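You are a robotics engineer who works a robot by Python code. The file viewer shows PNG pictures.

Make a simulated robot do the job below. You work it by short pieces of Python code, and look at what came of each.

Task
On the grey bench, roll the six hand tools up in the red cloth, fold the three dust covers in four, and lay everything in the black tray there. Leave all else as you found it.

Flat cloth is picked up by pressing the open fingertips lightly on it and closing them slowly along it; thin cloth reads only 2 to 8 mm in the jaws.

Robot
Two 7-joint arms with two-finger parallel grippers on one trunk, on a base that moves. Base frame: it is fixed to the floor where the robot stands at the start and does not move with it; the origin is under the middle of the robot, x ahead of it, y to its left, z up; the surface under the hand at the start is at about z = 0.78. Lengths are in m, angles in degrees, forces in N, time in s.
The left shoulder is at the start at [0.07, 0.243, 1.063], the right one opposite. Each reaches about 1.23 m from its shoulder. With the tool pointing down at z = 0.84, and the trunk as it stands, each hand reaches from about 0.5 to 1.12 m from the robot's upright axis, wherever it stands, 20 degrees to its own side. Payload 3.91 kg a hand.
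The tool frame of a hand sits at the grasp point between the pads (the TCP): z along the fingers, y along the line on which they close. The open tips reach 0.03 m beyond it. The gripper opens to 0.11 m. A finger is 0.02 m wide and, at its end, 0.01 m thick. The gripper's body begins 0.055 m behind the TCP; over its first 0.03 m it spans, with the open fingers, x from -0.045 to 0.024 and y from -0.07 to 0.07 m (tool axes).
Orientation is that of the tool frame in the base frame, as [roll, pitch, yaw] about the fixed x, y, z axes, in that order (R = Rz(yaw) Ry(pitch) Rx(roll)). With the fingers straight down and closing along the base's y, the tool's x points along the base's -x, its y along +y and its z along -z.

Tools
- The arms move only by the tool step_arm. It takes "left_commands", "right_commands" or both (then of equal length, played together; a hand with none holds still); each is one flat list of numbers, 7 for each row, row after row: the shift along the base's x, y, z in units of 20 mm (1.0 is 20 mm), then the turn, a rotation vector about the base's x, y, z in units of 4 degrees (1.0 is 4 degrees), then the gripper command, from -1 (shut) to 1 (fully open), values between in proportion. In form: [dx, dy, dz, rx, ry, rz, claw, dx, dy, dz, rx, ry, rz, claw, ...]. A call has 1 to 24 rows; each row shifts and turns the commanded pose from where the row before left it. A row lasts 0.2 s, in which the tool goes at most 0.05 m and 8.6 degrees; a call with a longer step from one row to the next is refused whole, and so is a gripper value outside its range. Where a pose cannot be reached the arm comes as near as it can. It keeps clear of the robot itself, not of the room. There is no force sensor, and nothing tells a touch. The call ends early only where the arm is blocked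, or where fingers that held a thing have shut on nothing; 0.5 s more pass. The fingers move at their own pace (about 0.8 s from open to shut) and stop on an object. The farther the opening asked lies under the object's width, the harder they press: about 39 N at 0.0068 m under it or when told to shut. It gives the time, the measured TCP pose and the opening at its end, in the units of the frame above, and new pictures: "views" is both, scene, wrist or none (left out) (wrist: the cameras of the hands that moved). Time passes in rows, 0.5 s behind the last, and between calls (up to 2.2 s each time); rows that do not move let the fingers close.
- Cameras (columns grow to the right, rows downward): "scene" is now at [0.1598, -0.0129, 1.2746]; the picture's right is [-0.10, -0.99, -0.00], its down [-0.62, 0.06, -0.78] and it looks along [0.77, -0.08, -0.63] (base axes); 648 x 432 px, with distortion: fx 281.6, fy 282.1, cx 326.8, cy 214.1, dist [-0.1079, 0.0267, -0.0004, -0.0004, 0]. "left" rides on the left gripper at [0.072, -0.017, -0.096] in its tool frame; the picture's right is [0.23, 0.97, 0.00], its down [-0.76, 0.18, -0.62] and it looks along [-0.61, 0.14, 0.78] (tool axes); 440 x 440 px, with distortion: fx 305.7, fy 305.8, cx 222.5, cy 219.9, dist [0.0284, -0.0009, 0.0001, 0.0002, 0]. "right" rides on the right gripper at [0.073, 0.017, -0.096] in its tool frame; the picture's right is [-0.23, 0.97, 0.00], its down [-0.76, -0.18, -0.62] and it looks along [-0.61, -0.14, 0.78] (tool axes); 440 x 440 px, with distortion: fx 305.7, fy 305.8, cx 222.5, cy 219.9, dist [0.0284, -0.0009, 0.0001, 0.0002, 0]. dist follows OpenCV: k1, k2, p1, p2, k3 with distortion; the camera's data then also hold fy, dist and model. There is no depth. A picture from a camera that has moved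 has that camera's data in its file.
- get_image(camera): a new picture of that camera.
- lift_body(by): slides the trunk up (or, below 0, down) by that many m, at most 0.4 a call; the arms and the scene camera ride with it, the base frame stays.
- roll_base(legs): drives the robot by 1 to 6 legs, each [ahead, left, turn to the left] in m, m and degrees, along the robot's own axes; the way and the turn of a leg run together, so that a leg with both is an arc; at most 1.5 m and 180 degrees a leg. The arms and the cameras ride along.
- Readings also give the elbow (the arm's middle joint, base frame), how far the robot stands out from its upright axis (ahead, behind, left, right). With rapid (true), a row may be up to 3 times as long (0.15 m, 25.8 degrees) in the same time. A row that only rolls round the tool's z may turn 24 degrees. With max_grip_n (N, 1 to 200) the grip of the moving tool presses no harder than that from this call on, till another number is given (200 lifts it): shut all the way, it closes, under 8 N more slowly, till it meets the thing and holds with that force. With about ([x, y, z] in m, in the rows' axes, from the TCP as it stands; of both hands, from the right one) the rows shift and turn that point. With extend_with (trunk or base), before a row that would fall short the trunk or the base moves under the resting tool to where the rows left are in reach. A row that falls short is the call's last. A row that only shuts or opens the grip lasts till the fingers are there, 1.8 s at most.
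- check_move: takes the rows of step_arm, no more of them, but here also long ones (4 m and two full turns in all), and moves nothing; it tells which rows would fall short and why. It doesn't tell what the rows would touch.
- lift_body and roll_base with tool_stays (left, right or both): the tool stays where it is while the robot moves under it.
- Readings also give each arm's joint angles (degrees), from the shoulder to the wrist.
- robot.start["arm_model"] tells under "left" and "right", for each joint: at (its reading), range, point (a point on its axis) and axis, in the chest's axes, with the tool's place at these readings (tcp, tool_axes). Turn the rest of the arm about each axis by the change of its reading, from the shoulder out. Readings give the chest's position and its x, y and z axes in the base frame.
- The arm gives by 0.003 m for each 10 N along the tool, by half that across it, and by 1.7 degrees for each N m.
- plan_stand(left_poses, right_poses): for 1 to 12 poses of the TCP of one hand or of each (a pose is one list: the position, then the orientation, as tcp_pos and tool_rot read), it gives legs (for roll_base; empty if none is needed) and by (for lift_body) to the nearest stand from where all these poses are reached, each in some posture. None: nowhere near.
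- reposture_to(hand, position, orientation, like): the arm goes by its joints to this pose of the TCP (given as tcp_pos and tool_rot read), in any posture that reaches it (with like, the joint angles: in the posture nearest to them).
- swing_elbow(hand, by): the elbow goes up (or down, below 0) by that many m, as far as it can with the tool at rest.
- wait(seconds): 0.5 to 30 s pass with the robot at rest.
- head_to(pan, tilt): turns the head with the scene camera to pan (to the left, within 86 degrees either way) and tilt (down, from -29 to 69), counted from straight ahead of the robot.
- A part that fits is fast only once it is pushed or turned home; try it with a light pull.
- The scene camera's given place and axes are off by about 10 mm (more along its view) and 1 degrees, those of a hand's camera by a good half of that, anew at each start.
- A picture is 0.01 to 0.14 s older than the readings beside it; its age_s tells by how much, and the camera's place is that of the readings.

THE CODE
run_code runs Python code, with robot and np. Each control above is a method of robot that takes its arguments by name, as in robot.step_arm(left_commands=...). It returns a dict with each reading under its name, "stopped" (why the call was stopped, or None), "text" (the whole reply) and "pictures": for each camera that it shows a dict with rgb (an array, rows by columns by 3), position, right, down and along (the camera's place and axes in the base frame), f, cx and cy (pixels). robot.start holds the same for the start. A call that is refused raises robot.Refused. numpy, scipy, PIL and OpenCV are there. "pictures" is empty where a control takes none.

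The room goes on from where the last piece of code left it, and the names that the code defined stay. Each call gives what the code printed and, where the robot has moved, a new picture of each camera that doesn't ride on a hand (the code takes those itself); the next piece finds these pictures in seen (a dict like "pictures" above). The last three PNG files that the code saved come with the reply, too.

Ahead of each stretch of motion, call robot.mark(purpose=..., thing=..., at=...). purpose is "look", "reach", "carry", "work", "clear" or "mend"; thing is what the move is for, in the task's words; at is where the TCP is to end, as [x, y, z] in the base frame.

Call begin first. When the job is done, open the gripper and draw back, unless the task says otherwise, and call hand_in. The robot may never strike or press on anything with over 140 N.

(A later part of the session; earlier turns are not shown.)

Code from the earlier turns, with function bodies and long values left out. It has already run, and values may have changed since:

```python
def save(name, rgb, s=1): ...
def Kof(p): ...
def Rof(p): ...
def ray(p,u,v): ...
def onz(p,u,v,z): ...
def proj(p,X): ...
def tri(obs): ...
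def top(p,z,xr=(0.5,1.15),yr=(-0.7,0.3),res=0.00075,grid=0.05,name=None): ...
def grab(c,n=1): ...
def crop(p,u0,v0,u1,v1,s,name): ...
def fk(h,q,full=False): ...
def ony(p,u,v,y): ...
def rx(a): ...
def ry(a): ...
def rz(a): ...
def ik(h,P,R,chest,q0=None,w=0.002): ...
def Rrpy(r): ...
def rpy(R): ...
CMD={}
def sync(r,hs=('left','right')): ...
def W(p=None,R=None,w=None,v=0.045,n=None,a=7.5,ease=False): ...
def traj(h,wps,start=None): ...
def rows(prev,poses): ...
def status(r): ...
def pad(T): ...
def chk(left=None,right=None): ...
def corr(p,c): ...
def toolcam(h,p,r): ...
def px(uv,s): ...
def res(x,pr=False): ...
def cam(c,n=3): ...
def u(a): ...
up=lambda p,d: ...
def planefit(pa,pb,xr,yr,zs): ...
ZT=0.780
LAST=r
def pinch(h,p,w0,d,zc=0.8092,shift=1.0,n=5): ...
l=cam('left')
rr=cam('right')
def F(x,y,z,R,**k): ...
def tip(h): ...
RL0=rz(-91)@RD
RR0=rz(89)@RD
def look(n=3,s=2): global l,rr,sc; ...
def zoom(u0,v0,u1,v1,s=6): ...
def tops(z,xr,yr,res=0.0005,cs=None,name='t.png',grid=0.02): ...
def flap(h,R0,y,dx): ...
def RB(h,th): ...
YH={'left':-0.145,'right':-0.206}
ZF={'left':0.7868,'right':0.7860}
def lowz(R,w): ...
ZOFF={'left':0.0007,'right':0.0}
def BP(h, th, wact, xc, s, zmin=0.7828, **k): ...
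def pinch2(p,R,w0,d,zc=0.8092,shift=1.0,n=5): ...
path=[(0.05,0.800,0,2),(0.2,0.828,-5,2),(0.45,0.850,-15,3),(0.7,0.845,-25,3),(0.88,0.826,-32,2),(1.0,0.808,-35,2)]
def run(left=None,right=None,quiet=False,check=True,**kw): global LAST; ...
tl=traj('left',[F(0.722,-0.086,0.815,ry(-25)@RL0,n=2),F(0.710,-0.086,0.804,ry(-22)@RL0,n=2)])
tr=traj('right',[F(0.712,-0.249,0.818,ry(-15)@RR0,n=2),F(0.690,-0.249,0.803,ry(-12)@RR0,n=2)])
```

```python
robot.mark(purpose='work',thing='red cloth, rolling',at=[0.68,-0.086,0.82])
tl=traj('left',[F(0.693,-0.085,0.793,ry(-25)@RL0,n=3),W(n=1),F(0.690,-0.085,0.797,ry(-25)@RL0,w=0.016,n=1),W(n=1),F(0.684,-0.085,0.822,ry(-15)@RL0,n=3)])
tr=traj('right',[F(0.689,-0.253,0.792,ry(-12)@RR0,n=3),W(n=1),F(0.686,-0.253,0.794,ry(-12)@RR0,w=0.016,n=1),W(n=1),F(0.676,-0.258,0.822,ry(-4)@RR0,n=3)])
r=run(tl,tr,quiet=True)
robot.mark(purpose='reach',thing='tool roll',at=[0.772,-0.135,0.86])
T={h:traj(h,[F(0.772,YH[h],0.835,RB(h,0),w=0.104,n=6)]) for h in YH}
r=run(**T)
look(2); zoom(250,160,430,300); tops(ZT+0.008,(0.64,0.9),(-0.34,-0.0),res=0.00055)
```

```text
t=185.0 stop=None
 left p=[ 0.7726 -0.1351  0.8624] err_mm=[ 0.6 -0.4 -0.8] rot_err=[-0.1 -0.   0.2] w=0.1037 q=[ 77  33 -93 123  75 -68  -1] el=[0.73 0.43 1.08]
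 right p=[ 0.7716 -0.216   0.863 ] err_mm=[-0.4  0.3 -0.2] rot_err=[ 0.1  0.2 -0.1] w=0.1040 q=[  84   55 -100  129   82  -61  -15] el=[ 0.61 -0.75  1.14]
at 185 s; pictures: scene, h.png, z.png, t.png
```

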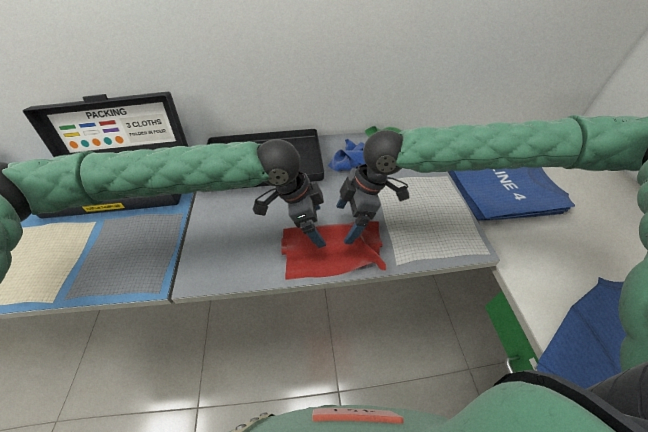

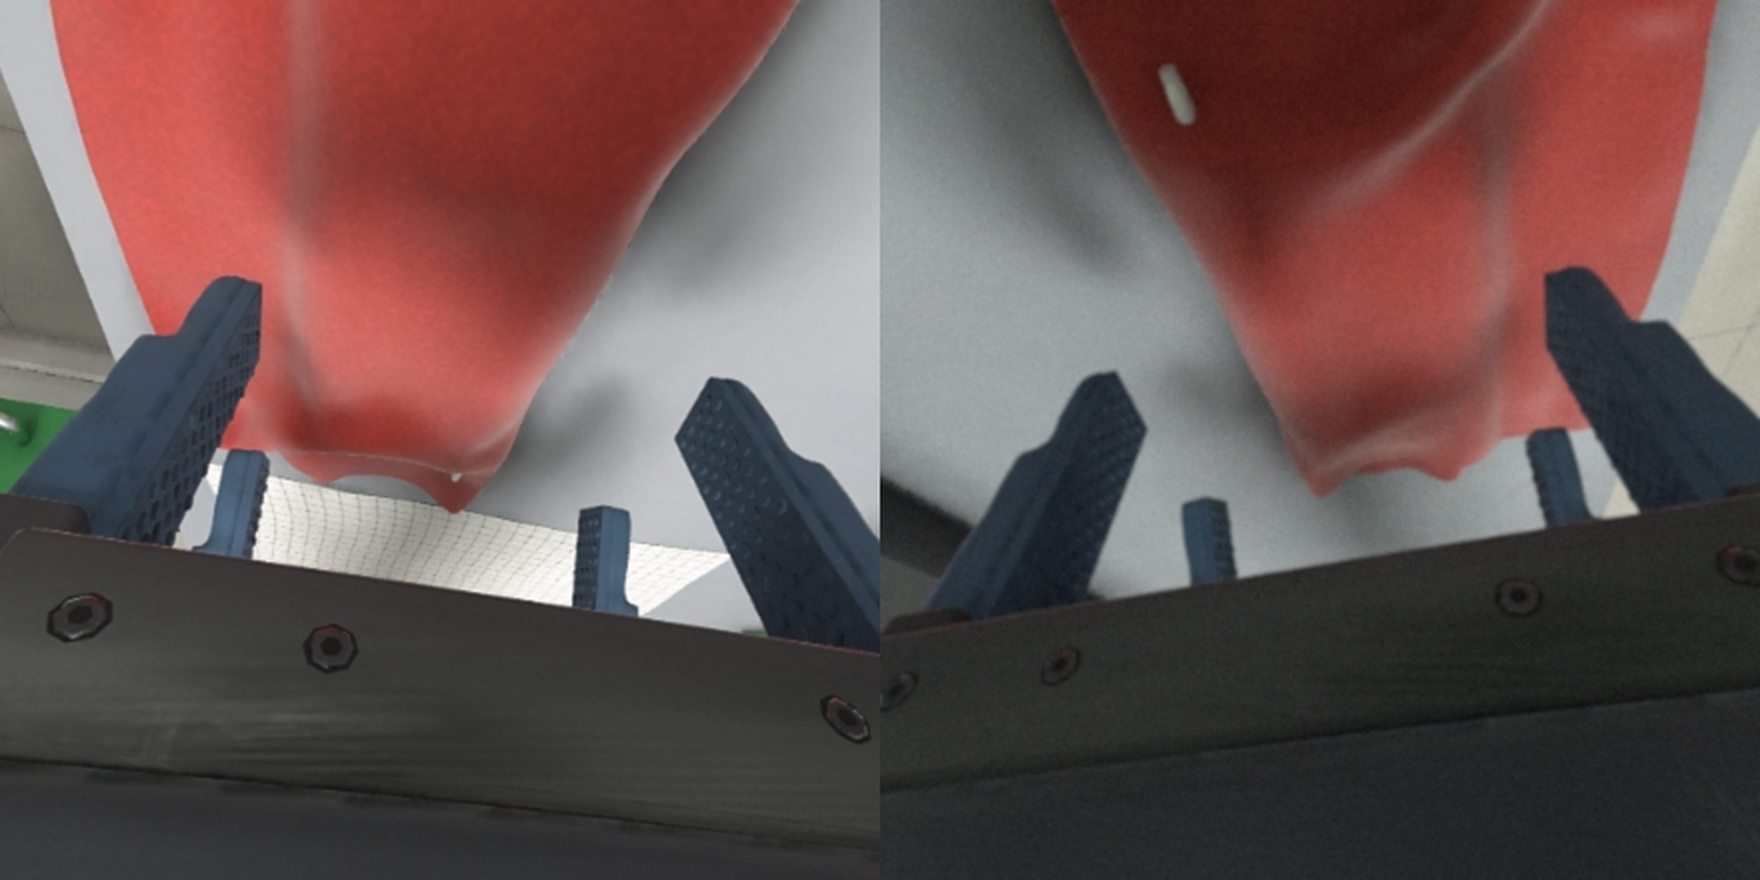

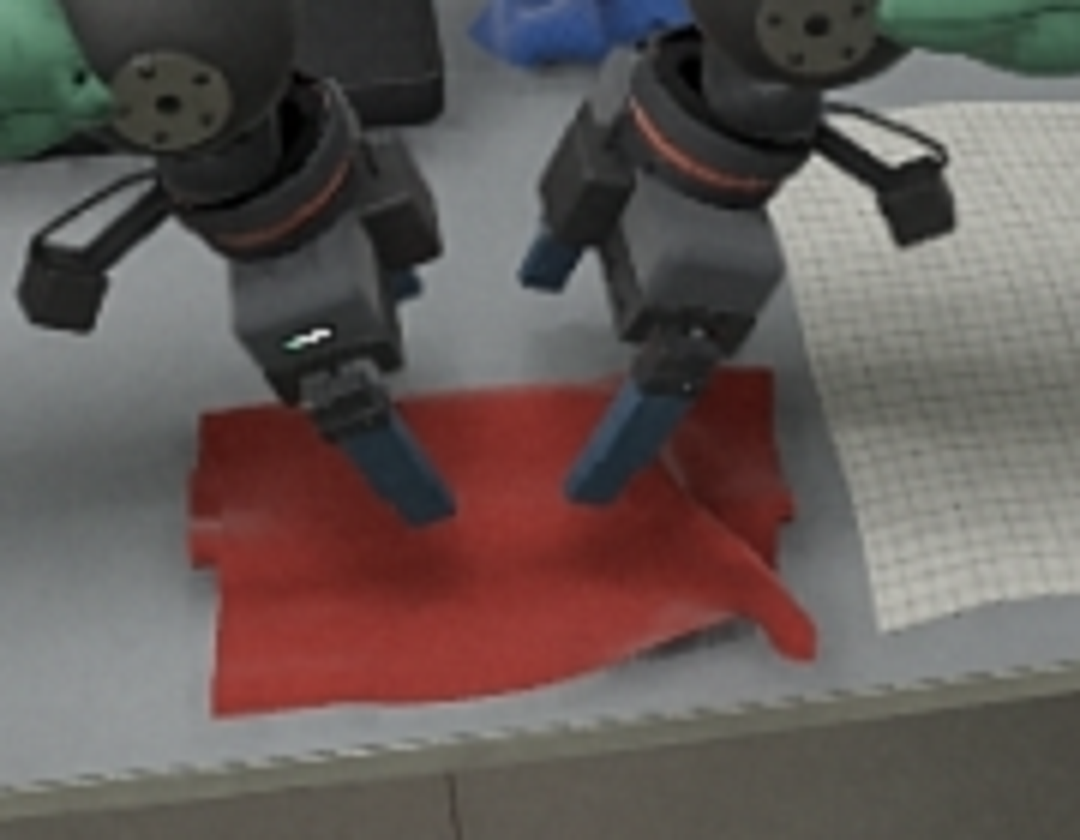

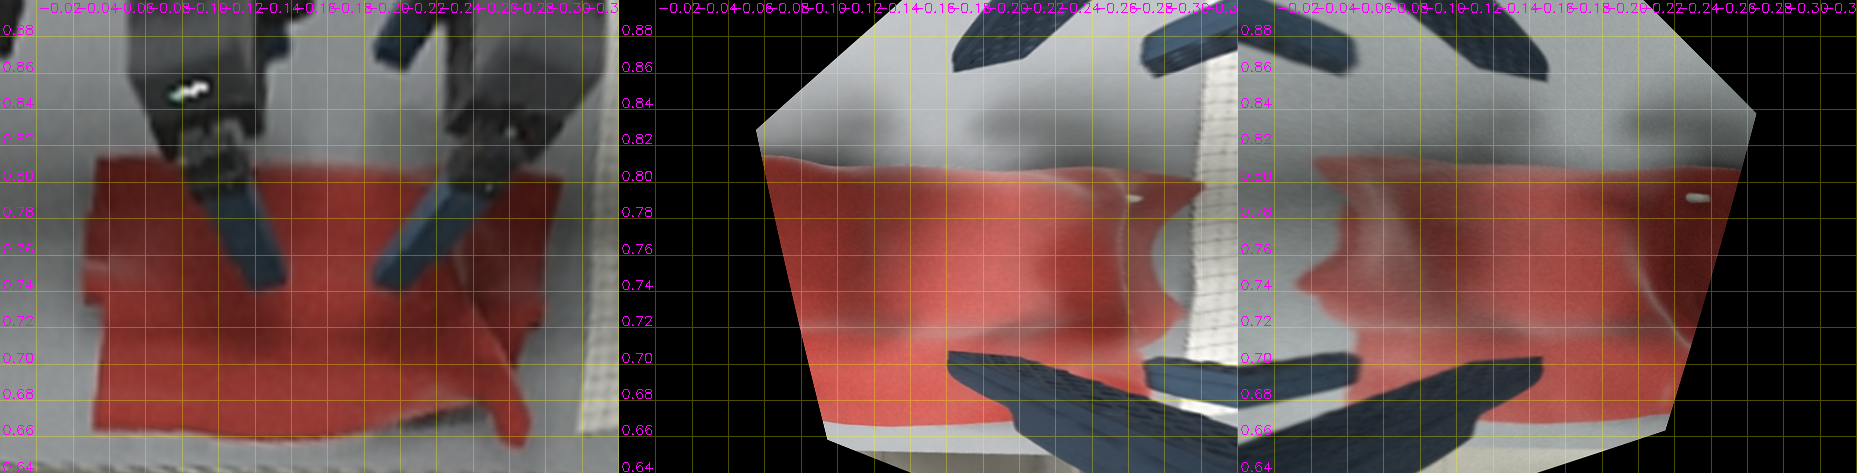

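```python
robot.mark(purpose='reach',thing='tool roll',at=[0.766,-0.135,0.815])
T={h:traj(h,[F(0.765,YH[h],0.805,RB(h,0),w=0.104,n=3),F(0.765,YH[h],ZF[h]-0.0004,RB(h,0),n=3),W(w=0.084,n=2)]) for h in YH}
r=run(**T,quiet=True)
T={h:traj(h,[W(w=0.02,n=12),W(n=4)]) for h in YH}
r=run(**T,max_grip_n=18)
look(2); zoom(250,160,430,300)
```

```text
t=193.8 stop=None
 left p=[ 0.7658 -0.135   0.8136] err_mm=[ 0.8 -0.3 -1. ] rot_err=[-0.1  0.2  0. ] w=0.0300 q=[ 74  33 -95 122  71 -65  -1] el=[0.72 0.43 1.05]
 right p=[ 0.7648 -0.2158  0.8136] err_mm=[-0.2  0.5 -0.2] rot_err=[-0.1  0.  -0.1] w=0.0294 q=[  80   55 -103  128   77  -58  -14] el=[ 0.61 -0.74  1.12]
at 198 s; pictures: scene, h.png, z.png
```

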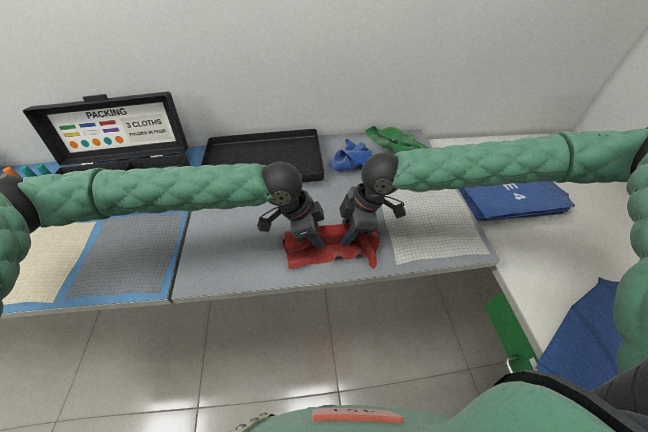

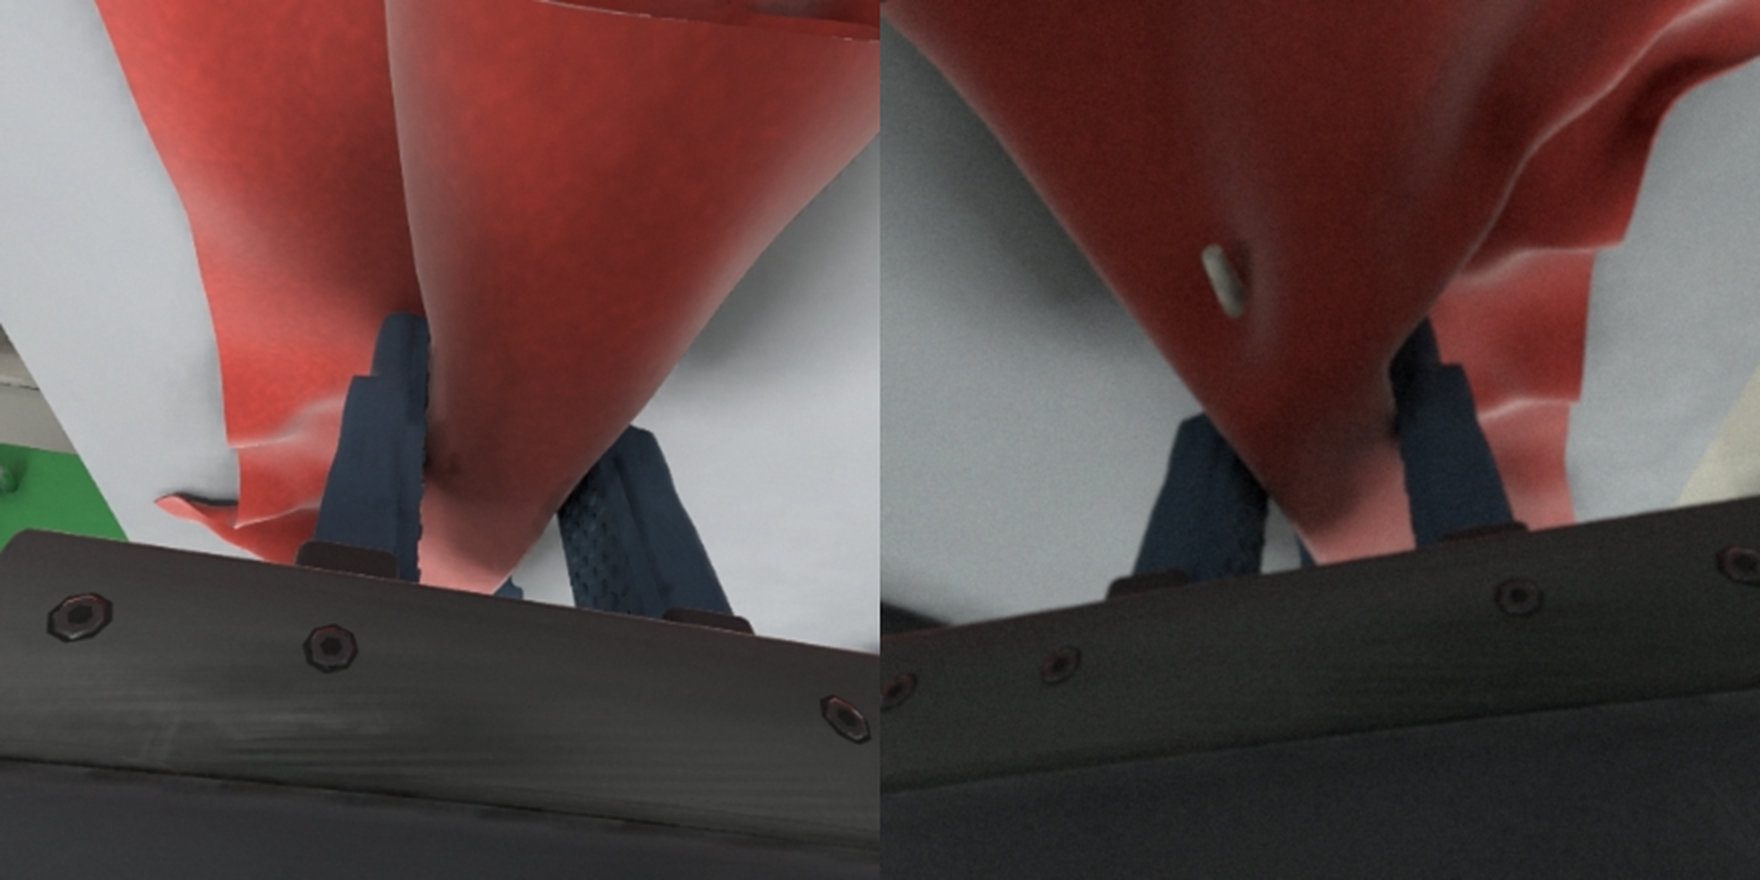

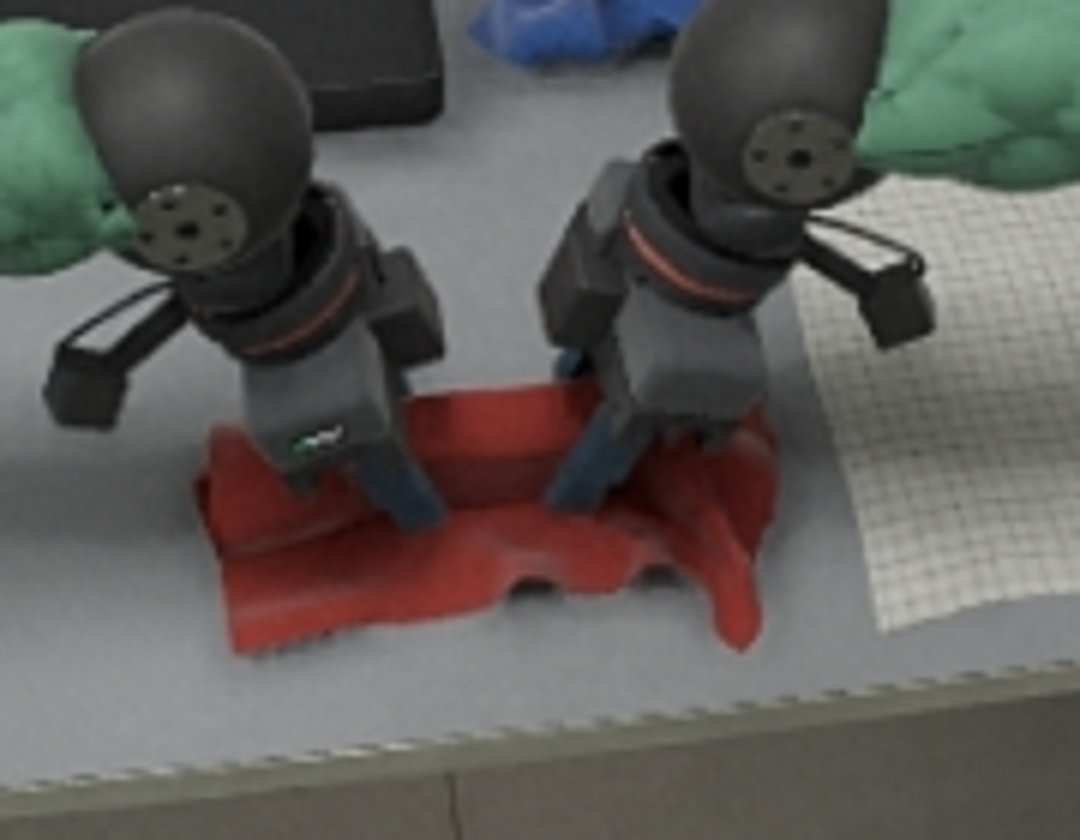

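```python
robot.mark(purpose='carry',thing='tool roll',at=[0.80,-0.135,0.91])
T={h:traj(h,[F(0.765,YH[h],0.797,RB(h,0),w=0.012,n=3),F(0.77,YH[h],0.83,RB(h,0),n=3),F(0.80,YH[h],0.88,RB(h,0),n=4)]) for h in YH}
r=run(**T)
look(2); zoom(250,140,430,280)
```

```text
t=201.5 stop=None
 left p=[ 0.8006 -0.1351  0.9066] err_mm=[ 0.6 -0.4 -1.6] rot_err=[-0.1 -0.1  0. ] w=0.0286 q=[ 80  33 -90 121  80 -69  -4] el=[0.73 0.43 1.1 ]
 right p=[ 0.7996 -0.2159  0.9075] err_mm=[-0.4  0.4 -0.7] rot_err=[-0.2  0.1  0. ] w=0.0289 q=[ 87  55 -98 127  88 -64 -17] el=[ 0.61 -0.74  1.16]
at 205 s; pictures: scene, h.png, z.png
```

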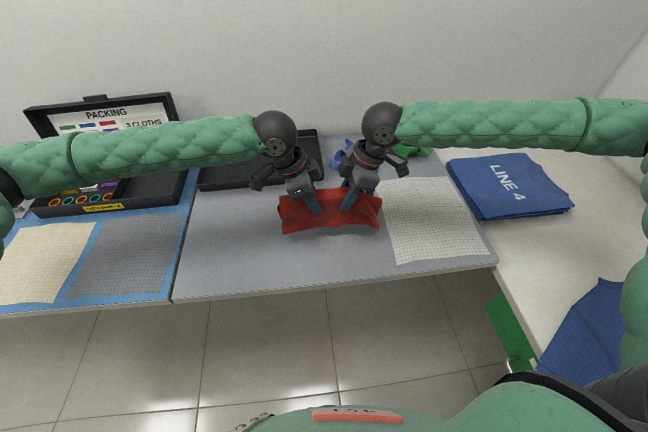

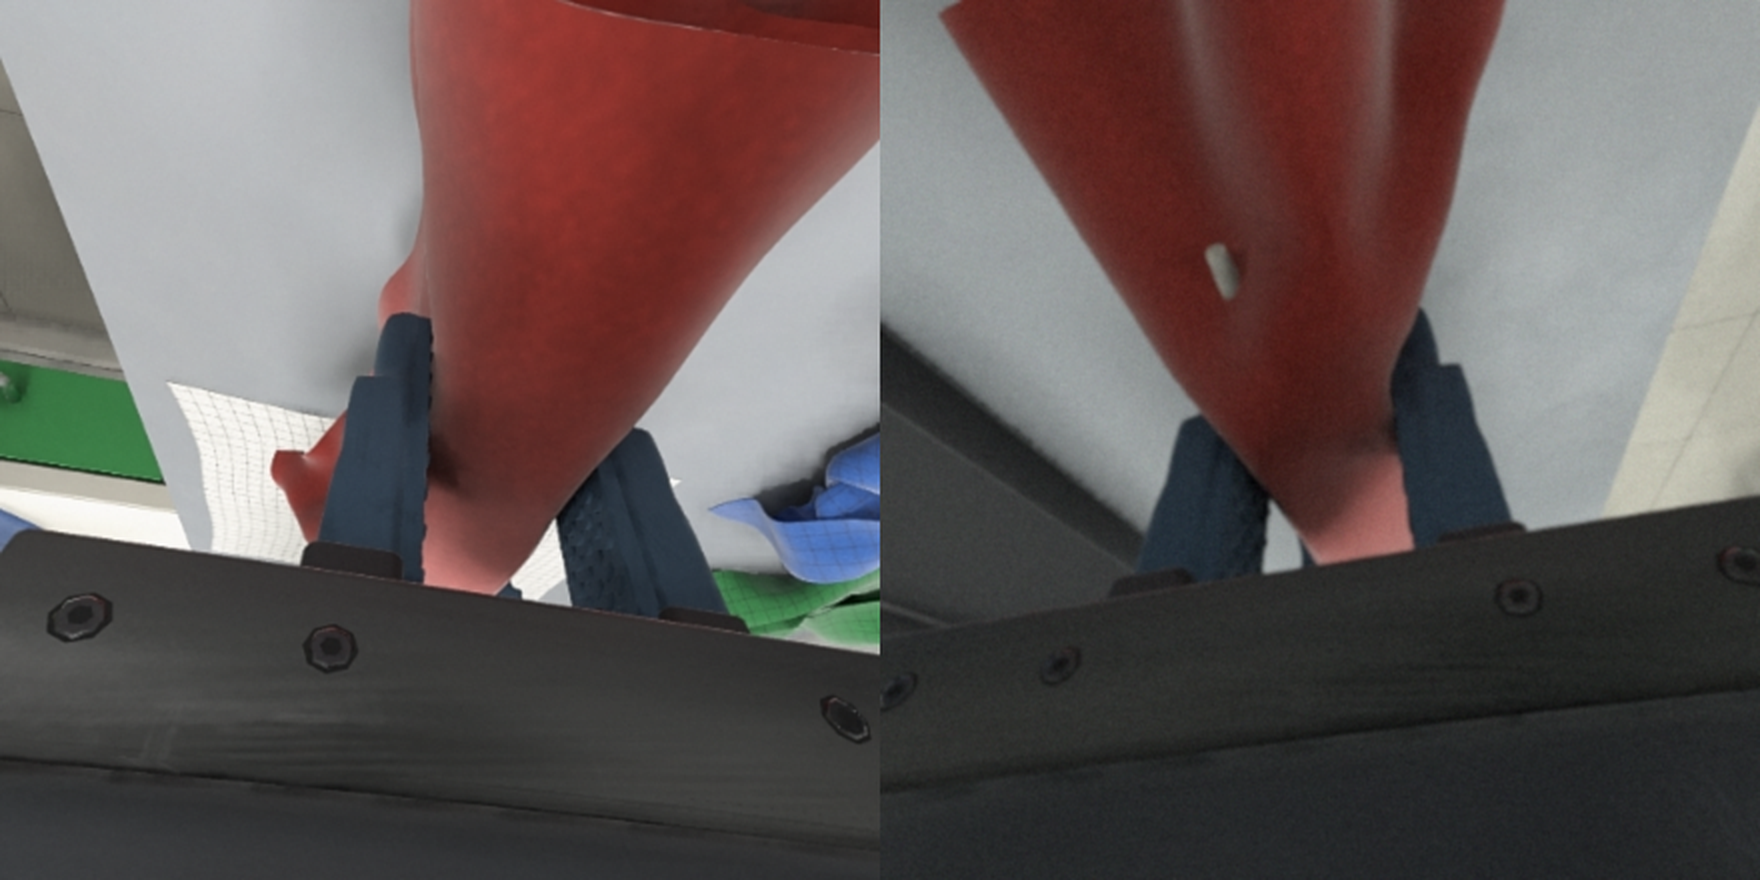

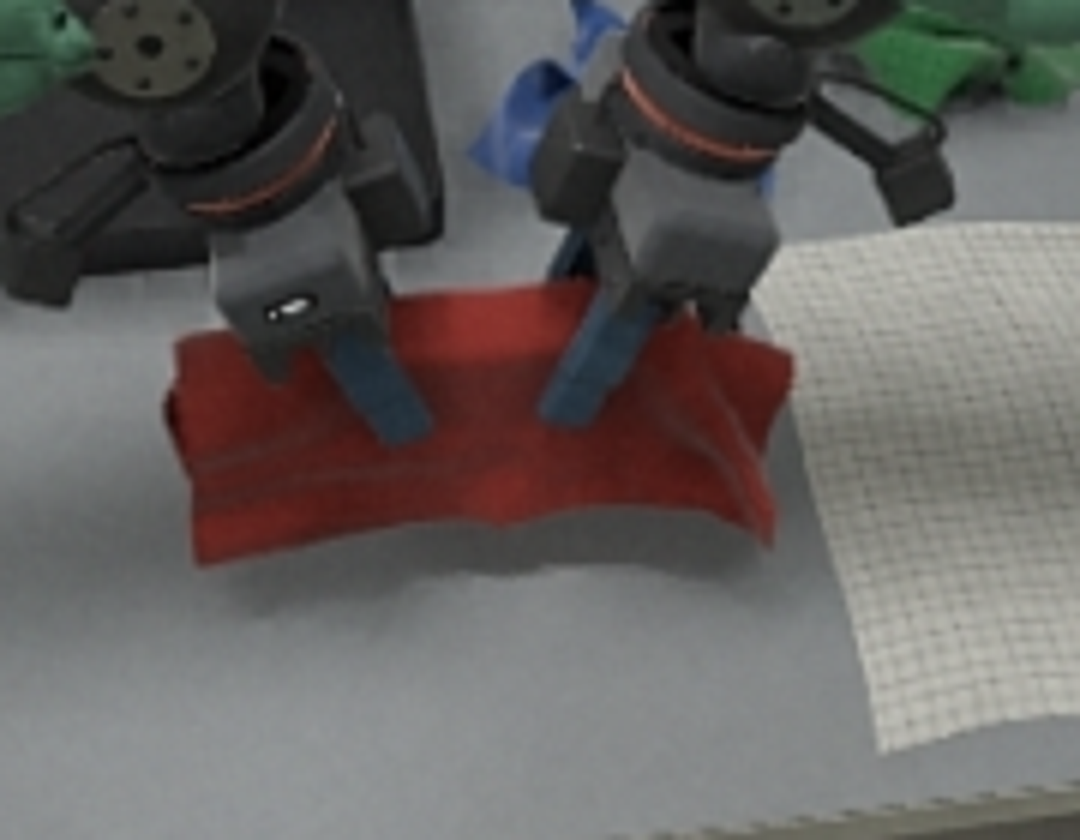

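```python
DY=0.130
def RB2(h,th): return rz(1)@RB(h,th)
robot.mark(purpose='carry',thing='tool roll',at=[1.037,-0.005,0.822])
T={h:traj(h,[F(0.92,YH[h]+0.06,0.897,RB2(h,0),n=5),F(1.07,YH[h]+DY-0.01,0.895,RB2(h,0),n=6),F(1.118,YH[h]+DY,0.872,RB2(h,0),n=3),F(1.118,YH[h]+DY,0.842,RB2(h,0),n=3),F(1.10,YH[h]+DY,0.824,RB2(h,0),n=2),F(1.072,YH[h]+DY,0.810,RB2(h,0),n=3)]) for h in YH}
r=run(**T)
look(2); zoom(190,100,370,240)
```

```text
t=211.0 stop=None
 left p=[ 1.0727 -0.0044  0.8358] err_mm=[ 0.9  0.3 -2.4] rot_err=[-0.2 -0.1 -0.1] w=0.0286 q=[ 77  34 -88  86  92 -68 -41] el=[0.73 0.43 1.08]
 right p=[ 1.0729 -0.0852  0.8375] err_mm=[ 0.7  1.1 -0.7] rot_err=[-0.2  0.2 -0.3] w=0.0289 q=[ 82  28 -96  83  96 -64 -37] el=[ 0.76 -0.54  1.12]
at 215 s; pictures: scene, h.png, z.png
```

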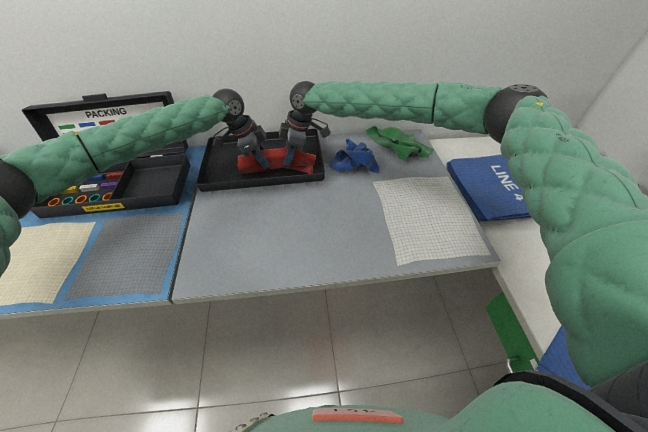

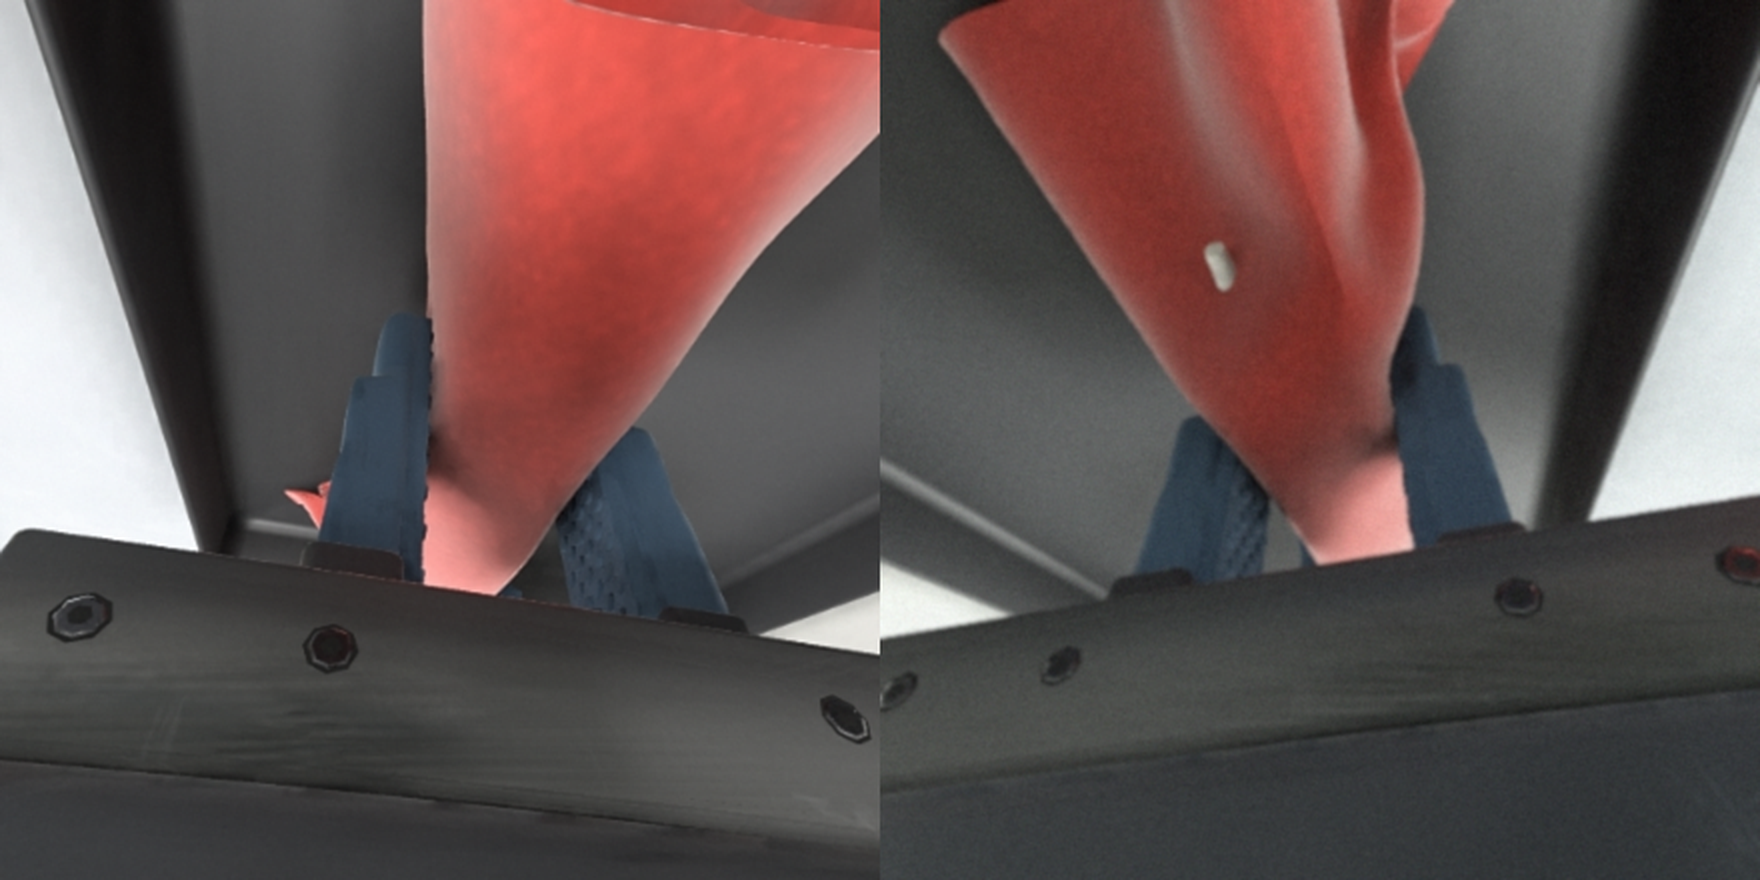

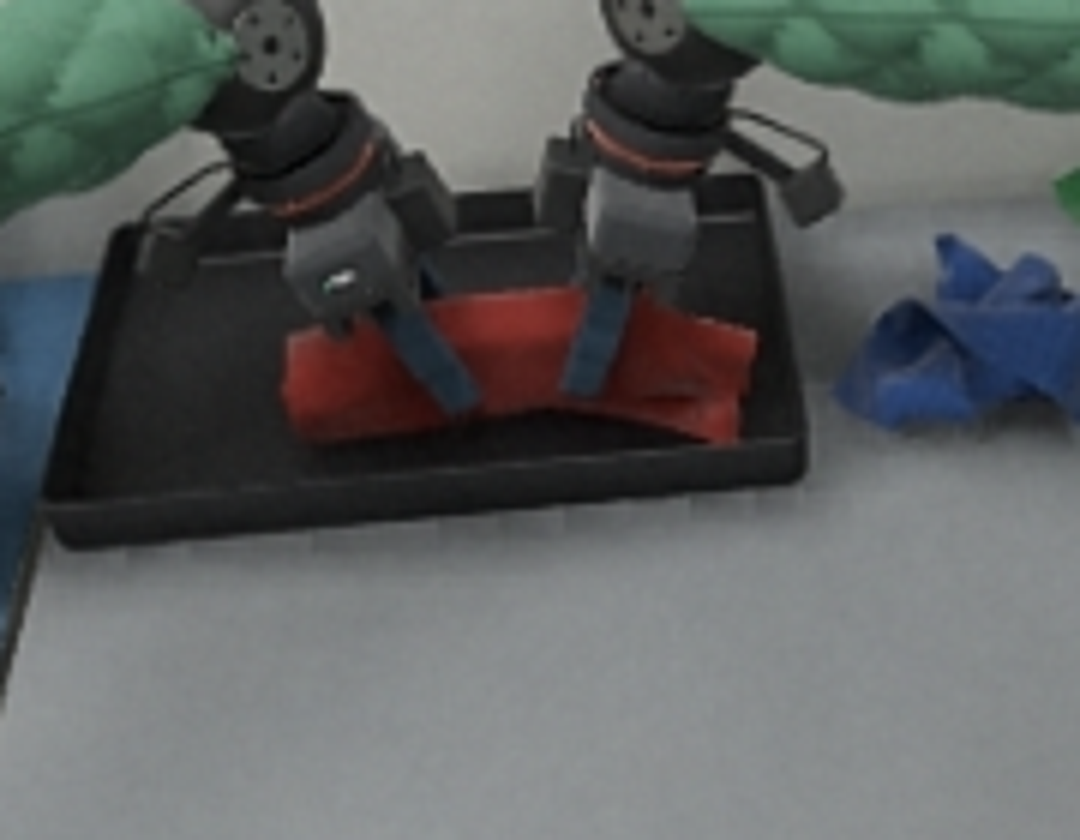

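```python
def sz(u,v,u0,v0,s=6): return (u0+u/s-0.5,v0+v/s-0.5)
print(tri([(l,*px((285,490),2)),(sc,*sz(735,441,190,100))]))
print(onz(l,*px((285,490),2),0.785))
# tray floor/wall lines seen from both hands
for z in (0.782,0.785,0.79,0.81,0.817):
    print(z,onz(l,*px((185,200),2),z).round(3),onz(l,*px((100,220),2),z).round(3),onz(rr,*px((1585-880,250),2),z).round(3),onz(rr,*px((1690-880,250),2),z).round(3))
crop(sc,290,140,340,190,18,'z.png'); tops(ZT+0.005,(0.96,1.26),(-0.22,0.12),res=0.00055)
```

```text
(array([ 1.02018627, -0.15002063,  0.78656141]), [np.float64(0.003887921746887546), np.float64(0.0038879217468876506)])
[ 1.01821518 -0.14596394  0.785     ]
0.782 [ 0.997 -0.007  0.782] [ 0.975 -0.019  0.782] [ 1.001 -0.064  0.782] [ 0.973 -0.055  0.782]
0.785 [ 0.998 -0.004  0.785] [ 0.977 -0.016  0.785] [ 1.002 -0.067  0.785] [ 0.975 -0.058  0.785]
0.79 [ 1.   -0.    0.79] [ 0.98  -0.011  0.79 ] [ 1.005 -0.072  0.79 ] [ 0.978 -0.064  0.79 ]
0.81 [1.009 0.017 0.81 ] [0.992 0.008 0.81 ] [ 1.013 -0.093  0.81 ] [ 0.991 -0.086  0.81 ]
0.817 [1.011 0.024 0.817] [0.996 0.015 0.817] [ 1.016 -0.1    0.817] [ 0.995 -0.093  0.817]
at 215 s; pictures: z.png, t.png
```

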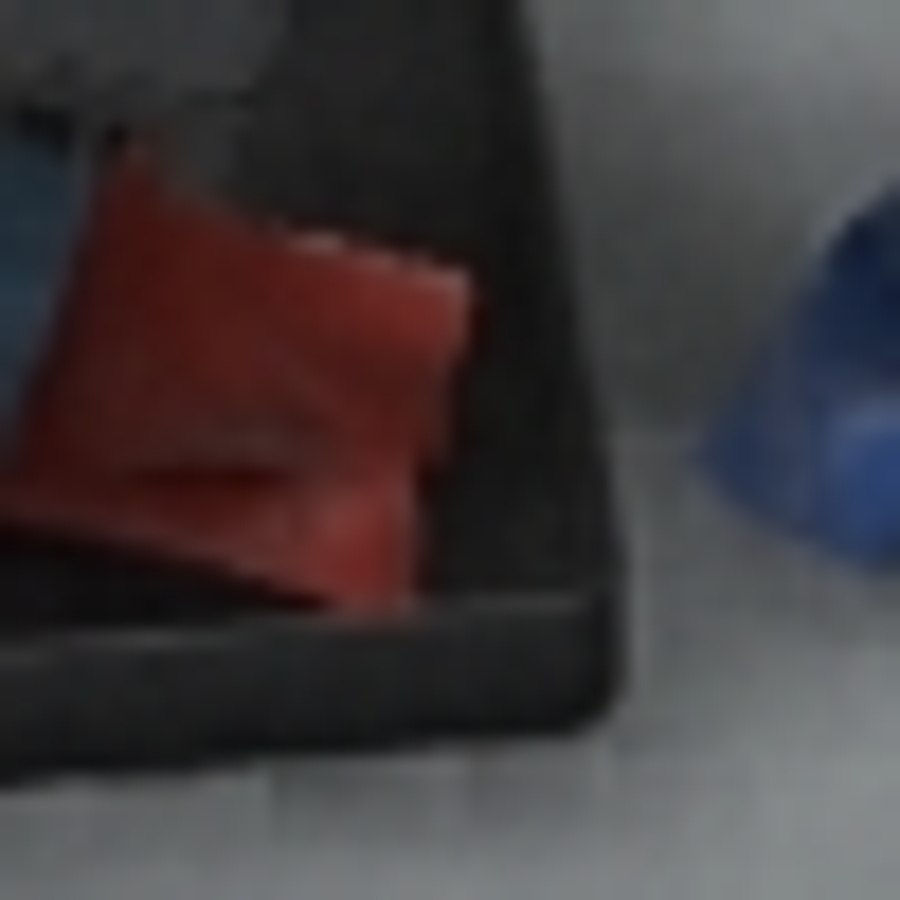

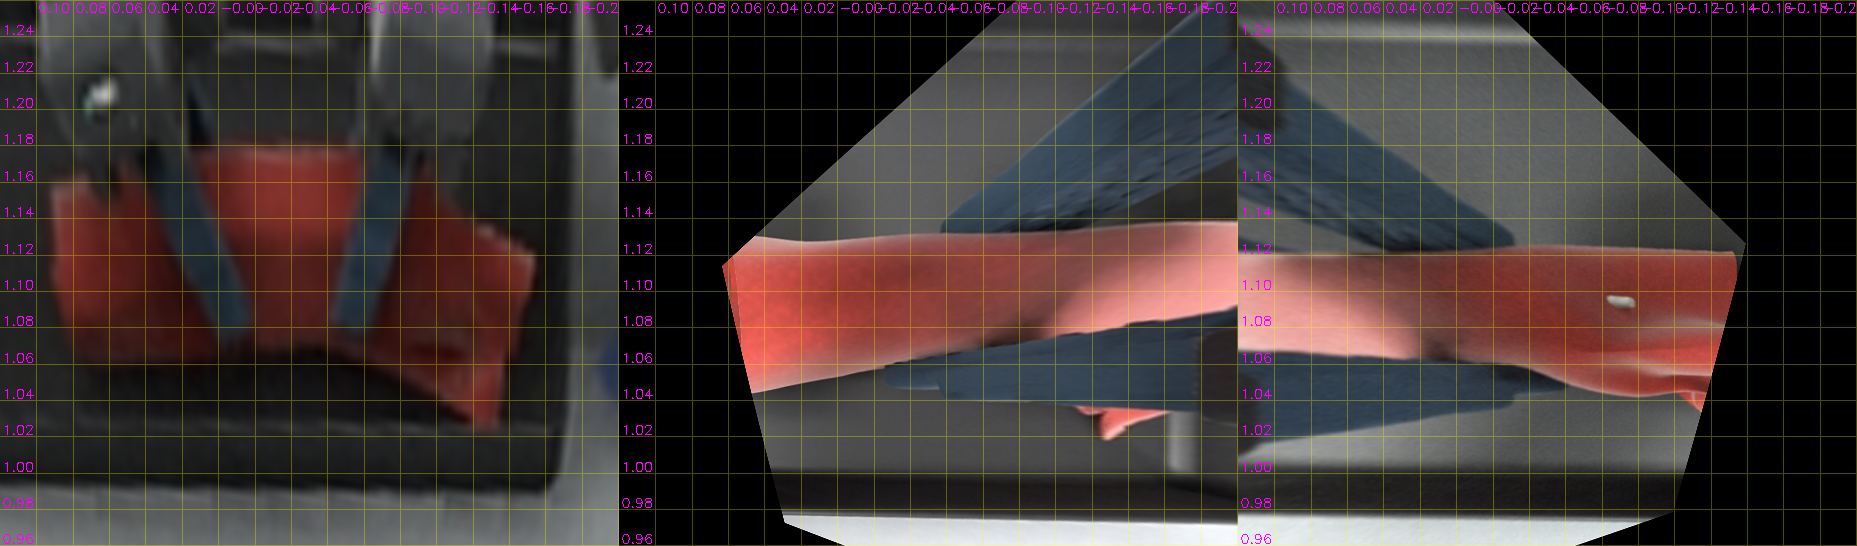

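```python
T={h:traj(h,[F(1.05,YH[h]+DY,0.800+ZOFF[h]*2,RB2(h,0),n=3),F(1.036,YH[h]+DY,0.7925+ZOFF[h]*2,RB2(h,0),n=3),W(n=1)]) for h in YH}
r=run(**T)
robot.mark(purpose='clear',thing='tool roll',at=[1.06,-0.005,0.88])
T={h:traj(h,[W(w=0.030,n=1),F(1.058,YH[h]+DY,0.7925+ZOFF[h]*2,RB2(h,0),w=0.076,n=10),W(n=2)]) for h in YH}
r=run(**T,max_grip_n=200)
look(2); zoom(190,100,370,240)
```

```text
t=219.2 stop=None
 left p=[ 1.0366 -0.0042  0.821 ] err_mm=[ 0.8  0.5 -1.1] rot_err=[-0.2 -0.1 -0.1] w=0.0286 q=[ 76  36 -88  91  90 -67 -38] el=[0.71 0.45 1.07]
 right p=[ 1.0366 -0.085   0.8216] err_mm=[0.4 1.3 0.9] rot_err=[-0.1  0.1 -0.3] w=0.0289 q=[ 82  30 -97  89  94 -62 -33] el=[ 0.75 -0.56  1.11]
t=223.4 stop=None
 left p=[ 1.0588 -0.0059  0.8205] err_mm=[ 1.  -1.2 -1.6] rot_err=[-0.2  0.2  0. ] w=0.0756 q=[ 76  34 -88  87  91 -67 -40] el=[0.72 0.44 1.07]
 right p=[ 1.0585 -0.0866  0.8202] err_mm=[ 0.3 -0.3 -0.5] rot_err=[0.  0.1 0. ] w=0.0759 q=[ 82  28 -96  85  95 -62 -36] el=[ 0.76 -0.55  1.11]
at 224 s; pictures: scene, h.png, z.png
```

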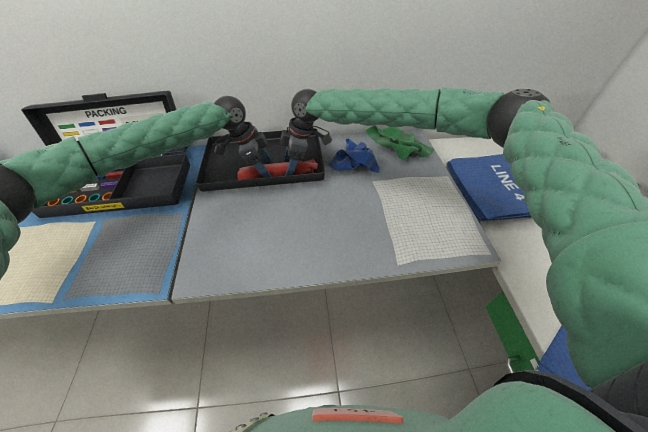

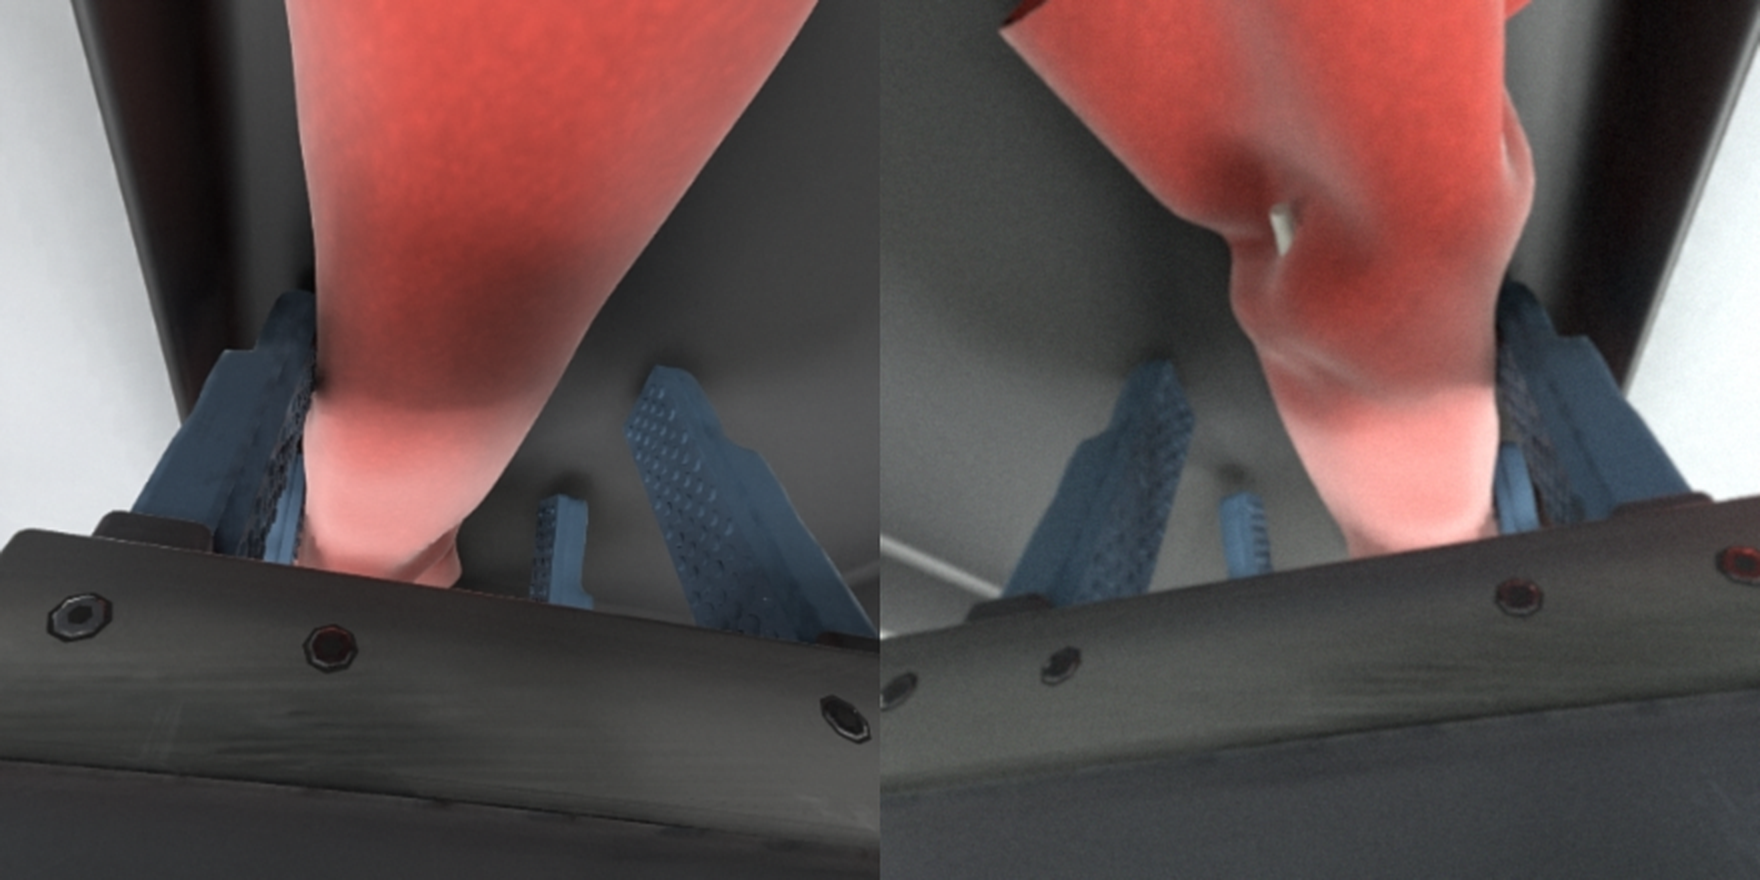

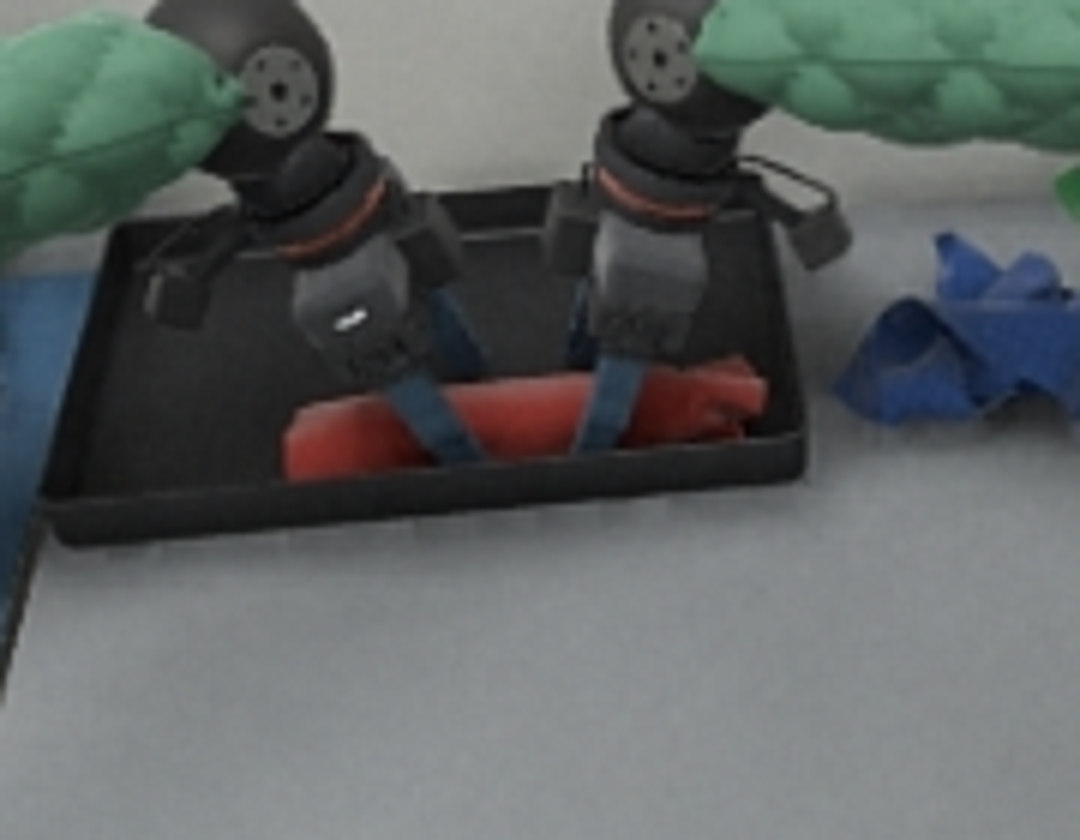

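```python
T={h:traj(h,[F(1.0555,YH[h]+DY,0.795,RB2(h,0),n=2),F(1.0545,YH[h]+DY,0.83,RB2(h,0),n=4),F(1.04,YH[h]+DY+(0.03 if h=='left' else -0.08),0.885,RL0 if h=='left' else RR0,n=4)]) for h in YH}
r=run(**T)
look(3); zoom(190,100,370,240); tops(ZT+0.02,(0.96,1.16),(-0.22,0.12),res=0.00055)
```

```text
t=226.9 stop=None
 left p=[1.0407 0.0141 0.9138] err_mm=[ 0.7 -0.9 -1.2] rot_err=[-0.2  0.1 -0.1] w=0.0756 q=[ 88  32 -94  92  87 -84 -32] el=[0.74 0.42 1.16]
 right p=[ 1.0395 -0.156   0.9149] err_mm=[-0.5 -0.  -0.1] rot_err=[0.1 0.2 0.3] w=0.0759 q=[  94   31 -102   92   92  -79  -29] el=[ 0.75 -0.57  1.2 ]
at 227 s; pictures: scene, h.png, z.png, t.png
```

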